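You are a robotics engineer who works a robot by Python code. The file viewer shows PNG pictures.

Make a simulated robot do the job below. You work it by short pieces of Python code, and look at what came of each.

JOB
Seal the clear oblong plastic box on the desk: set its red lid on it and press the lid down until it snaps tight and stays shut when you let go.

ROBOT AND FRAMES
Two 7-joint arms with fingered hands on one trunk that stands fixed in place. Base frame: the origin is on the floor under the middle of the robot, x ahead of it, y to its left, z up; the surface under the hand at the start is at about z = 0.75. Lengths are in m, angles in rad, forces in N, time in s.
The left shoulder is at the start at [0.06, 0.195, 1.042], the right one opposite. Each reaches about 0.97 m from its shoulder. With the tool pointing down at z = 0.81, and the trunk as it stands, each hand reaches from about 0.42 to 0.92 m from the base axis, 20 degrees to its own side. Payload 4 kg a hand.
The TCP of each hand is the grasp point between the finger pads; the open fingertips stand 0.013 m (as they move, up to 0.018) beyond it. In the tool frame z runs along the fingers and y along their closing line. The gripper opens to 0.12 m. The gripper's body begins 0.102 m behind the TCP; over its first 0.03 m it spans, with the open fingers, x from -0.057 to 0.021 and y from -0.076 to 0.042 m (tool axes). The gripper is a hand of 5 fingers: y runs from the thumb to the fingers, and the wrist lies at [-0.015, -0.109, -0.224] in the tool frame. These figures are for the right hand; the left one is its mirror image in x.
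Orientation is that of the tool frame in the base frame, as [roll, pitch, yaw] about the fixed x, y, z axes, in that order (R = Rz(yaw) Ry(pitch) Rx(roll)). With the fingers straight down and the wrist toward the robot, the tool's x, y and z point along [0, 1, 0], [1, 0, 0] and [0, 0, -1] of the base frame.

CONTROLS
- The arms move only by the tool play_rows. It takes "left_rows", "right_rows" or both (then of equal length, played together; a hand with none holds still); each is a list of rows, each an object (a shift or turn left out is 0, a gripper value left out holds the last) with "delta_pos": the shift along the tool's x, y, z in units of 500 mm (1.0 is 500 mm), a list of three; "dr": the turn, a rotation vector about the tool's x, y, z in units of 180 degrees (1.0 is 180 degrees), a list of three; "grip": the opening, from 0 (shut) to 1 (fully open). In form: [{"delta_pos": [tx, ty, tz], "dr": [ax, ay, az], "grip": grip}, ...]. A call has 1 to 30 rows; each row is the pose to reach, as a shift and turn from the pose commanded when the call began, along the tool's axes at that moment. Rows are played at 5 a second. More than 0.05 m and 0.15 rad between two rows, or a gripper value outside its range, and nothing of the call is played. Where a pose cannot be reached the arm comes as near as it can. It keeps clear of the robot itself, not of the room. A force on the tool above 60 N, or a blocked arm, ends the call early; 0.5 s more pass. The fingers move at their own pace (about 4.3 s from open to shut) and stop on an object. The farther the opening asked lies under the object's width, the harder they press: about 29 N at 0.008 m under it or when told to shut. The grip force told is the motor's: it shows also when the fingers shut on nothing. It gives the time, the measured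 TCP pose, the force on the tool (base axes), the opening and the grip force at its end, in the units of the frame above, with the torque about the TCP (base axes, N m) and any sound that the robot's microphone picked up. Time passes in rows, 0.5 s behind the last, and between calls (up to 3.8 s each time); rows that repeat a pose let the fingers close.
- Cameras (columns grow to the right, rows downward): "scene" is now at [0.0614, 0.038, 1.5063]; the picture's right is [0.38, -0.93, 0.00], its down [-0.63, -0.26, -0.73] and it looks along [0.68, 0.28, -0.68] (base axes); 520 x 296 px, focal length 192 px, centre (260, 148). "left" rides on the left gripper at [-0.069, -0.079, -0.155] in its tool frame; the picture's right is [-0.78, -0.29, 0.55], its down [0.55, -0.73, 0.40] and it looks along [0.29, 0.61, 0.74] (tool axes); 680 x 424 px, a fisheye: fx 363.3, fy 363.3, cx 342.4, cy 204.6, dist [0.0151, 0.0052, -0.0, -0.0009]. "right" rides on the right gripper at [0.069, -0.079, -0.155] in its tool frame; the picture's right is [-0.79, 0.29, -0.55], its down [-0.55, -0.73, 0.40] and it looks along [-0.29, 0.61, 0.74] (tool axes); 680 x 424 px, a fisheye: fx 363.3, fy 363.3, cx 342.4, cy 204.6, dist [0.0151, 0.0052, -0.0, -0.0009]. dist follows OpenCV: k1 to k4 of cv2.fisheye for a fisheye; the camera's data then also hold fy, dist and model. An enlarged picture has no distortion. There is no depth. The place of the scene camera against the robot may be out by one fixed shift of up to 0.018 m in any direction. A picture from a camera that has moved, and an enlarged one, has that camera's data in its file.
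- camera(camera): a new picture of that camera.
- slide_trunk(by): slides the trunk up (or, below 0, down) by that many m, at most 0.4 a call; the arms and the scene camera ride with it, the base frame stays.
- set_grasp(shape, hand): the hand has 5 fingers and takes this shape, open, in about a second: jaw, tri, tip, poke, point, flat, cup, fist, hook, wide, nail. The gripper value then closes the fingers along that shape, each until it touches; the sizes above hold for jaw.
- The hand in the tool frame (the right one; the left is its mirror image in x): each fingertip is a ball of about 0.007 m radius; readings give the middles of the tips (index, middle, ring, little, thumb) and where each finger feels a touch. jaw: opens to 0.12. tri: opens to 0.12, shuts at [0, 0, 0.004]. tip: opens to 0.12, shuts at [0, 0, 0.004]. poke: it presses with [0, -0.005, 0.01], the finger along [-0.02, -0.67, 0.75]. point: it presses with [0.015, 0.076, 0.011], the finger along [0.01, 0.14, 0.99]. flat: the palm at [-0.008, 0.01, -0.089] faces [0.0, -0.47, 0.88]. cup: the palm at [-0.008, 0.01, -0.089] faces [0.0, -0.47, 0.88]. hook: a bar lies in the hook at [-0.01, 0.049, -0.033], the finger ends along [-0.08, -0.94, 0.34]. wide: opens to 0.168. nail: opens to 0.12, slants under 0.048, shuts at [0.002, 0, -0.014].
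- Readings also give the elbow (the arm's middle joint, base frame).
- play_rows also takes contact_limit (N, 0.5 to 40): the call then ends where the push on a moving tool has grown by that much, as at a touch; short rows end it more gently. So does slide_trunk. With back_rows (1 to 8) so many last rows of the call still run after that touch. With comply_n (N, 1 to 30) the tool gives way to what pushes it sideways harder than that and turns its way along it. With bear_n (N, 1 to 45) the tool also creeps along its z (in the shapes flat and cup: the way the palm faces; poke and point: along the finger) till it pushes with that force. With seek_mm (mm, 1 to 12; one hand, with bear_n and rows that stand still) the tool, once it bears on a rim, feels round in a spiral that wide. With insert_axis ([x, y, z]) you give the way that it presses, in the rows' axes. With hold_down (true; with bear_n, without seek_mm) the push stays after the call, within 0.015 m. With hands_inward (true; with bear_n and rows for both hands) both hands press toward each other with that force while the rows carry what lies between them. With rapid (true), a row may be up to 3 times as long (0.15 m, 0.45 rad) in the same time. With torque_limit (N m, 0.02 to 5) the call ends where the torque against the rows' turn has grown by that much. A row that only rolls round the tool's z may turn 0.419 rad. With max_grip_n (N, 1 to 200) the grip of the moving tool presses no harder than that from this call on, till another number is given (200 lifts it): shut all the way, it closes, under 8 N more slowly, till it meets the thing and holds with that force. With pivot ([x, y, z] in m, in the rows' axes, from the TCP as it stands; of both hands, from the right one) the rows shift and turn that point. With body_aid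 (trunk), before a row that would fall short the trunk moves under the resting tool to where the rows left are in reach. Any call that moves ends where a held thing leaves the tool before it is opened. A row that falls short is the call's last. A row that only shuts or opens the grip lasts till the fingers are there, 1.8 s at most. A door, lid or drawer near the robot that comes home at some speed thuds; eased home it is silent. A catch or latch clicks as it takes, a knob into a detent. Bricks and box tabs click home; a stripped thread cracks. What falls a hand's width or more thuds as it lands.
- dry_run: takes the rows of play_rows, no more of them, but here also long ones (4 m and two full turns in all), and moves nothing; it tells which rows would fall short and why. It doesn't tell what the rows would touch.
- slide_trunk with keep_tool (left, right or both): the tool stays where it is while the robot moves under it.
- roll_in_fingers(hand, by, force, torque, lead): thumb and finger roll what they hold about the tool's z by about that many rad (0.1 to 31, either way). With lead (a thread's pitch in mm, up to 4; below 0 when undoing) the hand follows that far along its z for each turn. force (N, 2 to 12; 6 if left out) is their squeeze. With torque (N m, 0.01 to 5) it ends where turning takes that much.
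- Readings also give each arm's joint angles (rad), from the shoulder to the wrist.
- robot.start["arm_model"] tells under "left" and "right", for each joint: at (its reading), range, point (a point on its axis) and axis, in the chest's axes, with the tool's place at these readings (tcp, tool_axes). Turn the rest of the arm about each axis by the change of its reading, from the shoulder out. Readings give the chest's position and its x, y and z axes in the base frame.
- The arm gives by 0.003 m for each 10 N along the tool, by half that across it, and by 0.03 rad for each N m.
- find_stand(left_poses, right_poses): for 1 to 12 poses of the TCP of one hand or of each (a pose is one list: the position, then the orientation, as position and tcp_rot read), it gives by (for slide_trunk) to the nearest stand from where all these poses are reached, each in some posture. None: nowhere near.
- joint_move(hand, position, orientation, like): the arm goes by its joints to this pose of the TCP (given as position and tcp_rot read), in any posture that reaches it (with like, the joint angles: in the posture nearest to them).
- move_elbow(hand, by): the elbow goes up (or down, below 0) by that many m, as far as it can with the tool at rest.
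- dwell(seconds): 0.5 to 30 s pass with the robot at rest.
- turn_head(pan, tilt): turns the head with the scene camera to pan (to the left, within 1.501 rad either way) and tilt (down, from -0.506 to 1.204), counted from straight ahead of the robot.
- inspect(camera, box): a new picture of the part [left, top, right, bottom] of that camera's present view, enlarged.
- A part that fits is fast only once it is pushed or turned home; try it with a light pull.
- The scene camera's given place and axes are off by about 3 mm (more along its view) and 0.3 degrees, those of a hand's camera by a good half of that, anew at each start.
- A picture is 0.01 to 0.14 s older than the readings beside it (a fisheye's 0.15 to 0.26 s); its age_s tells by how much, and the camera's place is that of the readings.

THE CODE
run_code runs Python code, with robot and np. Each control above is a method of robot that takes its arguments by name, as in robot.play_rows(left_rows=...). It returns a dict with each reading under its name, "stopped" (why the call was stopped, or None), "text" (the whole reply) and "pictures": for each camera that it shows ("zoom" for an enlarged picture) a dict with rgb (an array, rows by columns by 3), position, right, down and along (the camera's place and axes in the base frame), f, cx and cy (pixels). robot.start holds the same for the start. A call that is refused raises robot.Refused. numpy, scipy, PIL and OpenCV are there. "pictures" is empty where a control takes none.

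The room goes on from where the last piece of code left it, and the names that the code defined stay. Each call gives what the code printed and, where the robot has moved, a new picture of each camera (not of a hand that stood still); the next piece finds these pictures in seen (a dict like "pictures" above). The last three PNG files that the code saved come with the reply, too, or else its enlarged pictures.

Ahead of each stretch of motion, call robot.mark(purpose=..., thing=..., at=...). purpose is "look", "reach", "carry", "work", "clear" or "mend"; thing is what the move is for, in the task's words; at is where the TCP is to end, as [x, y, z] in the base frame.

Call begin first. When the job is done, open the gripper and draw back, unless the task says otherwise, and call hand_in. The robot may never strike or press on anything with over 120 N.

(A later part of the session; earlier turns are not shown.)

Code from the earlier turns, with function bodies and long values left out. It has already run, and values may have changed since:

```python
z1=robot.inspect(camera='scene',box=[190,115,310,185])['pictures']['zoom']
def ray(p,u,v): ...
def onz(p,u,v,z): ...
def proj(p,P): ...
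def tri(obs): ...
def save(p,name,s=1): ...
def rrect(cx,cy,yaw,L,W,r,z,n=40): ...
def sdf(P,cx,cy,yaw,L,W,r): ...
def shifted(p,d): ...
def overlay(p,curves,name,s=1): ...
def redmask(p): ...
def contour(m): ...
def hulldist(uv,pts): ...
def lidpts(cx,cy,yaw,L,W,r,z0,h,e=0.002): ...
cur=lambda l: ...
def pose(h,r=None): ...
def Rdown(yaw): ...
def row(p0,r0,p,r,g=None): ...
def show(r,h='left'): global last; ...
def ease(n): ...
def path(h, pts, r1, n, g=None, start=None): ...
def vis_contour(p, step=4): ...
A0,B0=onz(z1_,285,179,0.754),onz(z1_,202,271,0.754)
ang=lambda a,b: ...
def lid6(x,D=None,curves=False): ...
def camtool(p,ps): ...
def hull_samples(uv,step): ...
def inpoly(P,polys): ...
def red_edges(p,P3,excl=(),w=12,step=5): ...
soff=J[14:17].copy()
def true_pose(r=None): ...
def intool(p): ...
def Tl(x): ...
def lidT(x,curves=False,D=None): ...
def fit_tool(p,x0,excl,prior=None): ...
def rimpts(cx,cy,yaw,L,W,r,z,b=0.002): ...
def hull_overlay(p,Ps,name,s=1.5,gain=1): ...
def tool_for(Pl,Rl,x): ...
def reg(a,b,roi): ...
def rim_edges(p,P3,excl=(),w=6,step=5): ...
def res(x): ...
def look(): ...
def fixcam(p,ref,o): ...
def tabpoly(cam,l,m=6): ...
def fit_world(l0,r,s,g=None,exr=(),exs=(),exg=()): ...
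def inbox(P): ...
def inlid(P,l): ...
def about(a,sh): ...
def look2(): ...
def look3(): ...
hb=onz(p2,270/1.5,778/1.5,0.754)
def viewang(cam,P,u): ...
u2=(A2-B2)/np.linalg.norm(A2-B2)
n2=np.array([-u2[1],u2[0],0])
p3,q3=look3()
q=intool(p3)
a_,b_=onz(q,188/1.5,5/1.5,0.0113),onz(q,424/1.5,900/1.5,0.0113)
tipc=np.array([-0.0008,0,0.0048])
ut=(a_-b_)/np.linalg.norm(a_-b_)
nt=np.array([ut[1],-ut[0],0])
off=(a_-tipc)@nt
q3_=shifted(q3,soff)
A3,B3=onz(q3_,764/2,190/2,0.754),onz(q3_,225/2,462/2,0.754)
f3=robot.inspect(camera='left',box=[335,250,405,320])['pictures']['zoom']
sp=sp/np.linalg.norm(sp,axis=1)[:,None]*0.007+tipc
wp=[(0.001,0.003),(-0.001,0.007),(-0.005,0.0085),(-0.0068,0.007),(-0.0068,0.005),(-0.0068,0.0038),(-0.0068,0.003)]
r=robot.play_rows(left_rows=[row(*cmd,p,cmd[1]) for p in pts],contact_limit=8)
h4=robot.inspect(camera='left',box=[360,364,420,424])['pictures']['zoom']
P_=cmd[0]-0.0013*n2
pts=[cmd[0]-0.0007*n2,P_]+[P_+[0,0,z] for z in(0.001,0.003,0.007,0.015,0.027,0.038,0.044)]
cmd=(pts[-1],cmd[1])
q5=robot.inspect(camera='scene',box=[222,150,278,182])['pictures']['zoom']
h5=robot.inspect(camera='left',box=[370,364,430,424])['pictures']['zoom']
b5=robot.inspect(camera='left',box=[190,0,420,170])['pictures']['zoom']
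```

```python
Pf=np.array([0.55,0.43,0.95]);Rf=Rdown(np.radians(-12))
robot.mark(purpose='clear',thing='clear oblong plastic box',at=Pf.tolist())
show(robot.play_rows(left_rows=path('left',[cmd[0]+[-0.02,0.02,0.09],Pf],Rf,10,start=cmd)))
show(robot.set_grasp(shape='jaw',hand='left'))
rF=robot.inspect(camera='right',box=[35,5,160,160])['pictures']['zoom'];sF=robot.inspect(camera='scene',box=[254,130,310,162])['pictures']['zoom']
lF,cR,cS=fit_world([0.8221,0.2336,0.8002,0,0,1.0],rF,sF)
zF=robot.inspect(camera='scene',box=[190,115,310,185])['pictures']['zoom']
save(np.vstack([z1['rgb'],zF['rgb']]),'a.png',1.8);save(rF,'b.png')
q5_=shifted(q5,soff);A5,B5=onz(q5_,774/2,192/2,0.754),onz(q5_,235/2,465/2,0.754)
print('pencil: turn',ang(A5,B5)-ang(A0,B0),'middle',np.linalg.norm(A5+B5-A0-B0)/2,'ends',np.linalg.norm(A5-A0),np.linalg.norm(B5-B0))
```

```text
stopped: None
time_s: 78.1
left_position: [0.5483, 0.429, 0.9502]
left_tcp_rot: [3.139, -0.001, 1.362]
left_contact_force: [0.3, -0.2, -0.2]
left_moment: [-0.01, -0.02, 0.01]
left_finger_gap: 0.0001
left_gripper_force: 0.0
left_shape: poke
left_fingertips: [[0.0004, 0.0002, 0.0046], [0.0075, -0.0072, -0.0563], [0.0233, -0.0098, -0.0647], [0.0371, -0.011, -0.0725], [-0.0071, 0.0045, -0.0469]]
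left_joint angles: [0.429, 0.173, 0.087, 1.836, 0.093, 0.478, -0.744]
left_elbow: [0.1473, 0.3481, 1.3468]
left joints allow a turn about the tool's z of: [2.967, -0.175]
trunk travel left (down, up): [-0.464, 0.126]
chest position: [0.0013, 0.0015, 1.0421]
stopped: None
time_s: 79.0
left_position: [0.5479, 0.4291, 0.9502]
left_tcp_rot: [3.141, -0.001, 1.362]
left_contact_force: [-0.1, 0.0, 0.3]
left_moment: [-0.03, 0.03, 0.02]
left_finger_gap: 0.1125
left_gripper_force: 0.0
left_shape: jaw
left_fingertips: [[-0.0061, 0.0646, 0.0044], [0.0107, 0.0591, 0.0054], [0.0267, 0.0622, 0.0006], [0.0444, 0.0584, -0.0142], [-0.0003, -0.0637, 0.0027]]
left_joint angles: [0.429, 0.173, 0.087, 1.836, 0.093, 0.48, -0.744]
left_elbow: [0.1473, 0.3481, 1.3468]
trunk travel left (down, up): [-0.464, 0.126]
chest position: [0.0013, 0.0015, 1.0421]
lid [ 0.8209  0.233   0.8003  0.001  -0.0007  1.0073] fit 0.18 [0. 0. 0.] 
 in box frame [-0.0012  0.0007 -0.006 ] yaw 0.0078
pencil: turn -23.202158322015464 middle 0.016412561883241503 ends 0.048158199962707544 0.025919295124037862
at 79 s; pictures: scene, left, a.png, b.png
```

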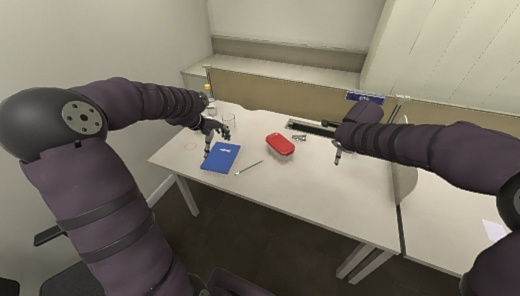

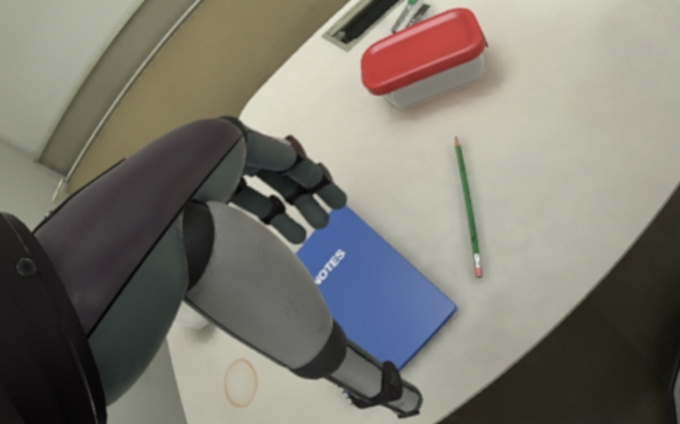

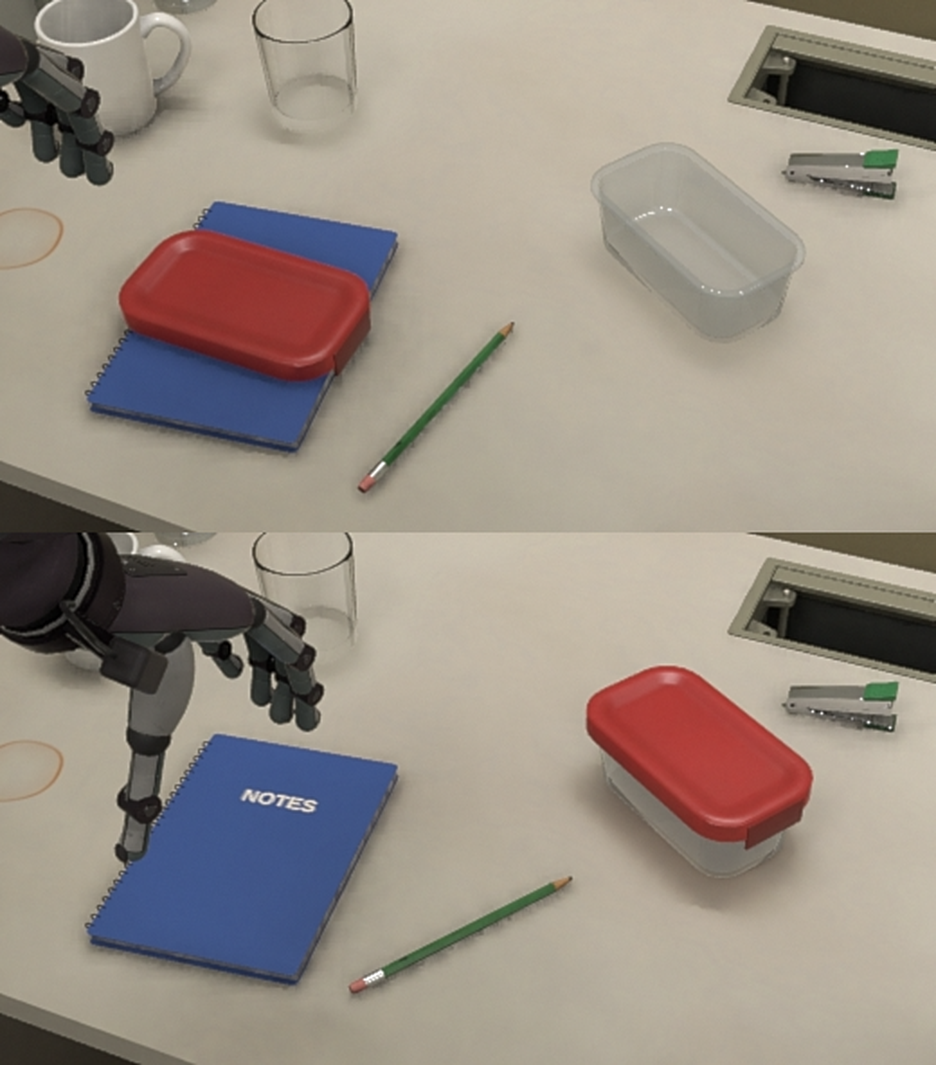

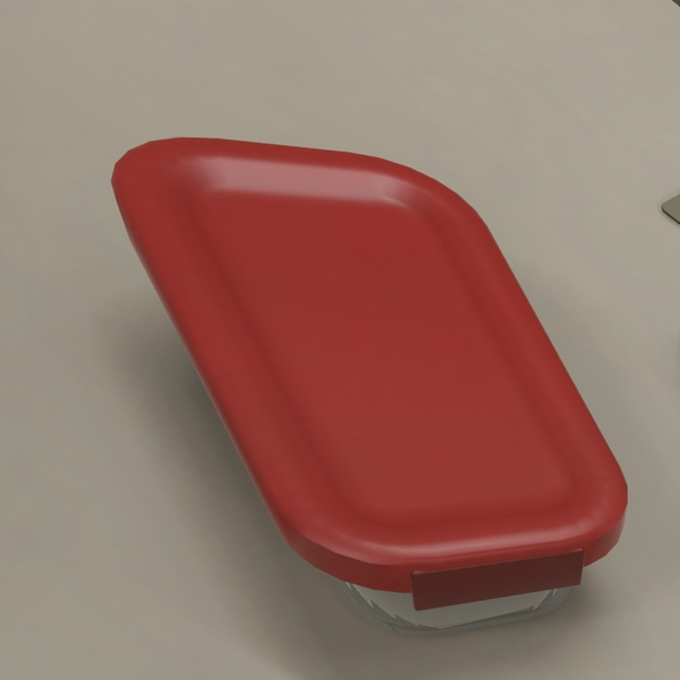

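Request:
hand_in()

```text
Handed in.
```

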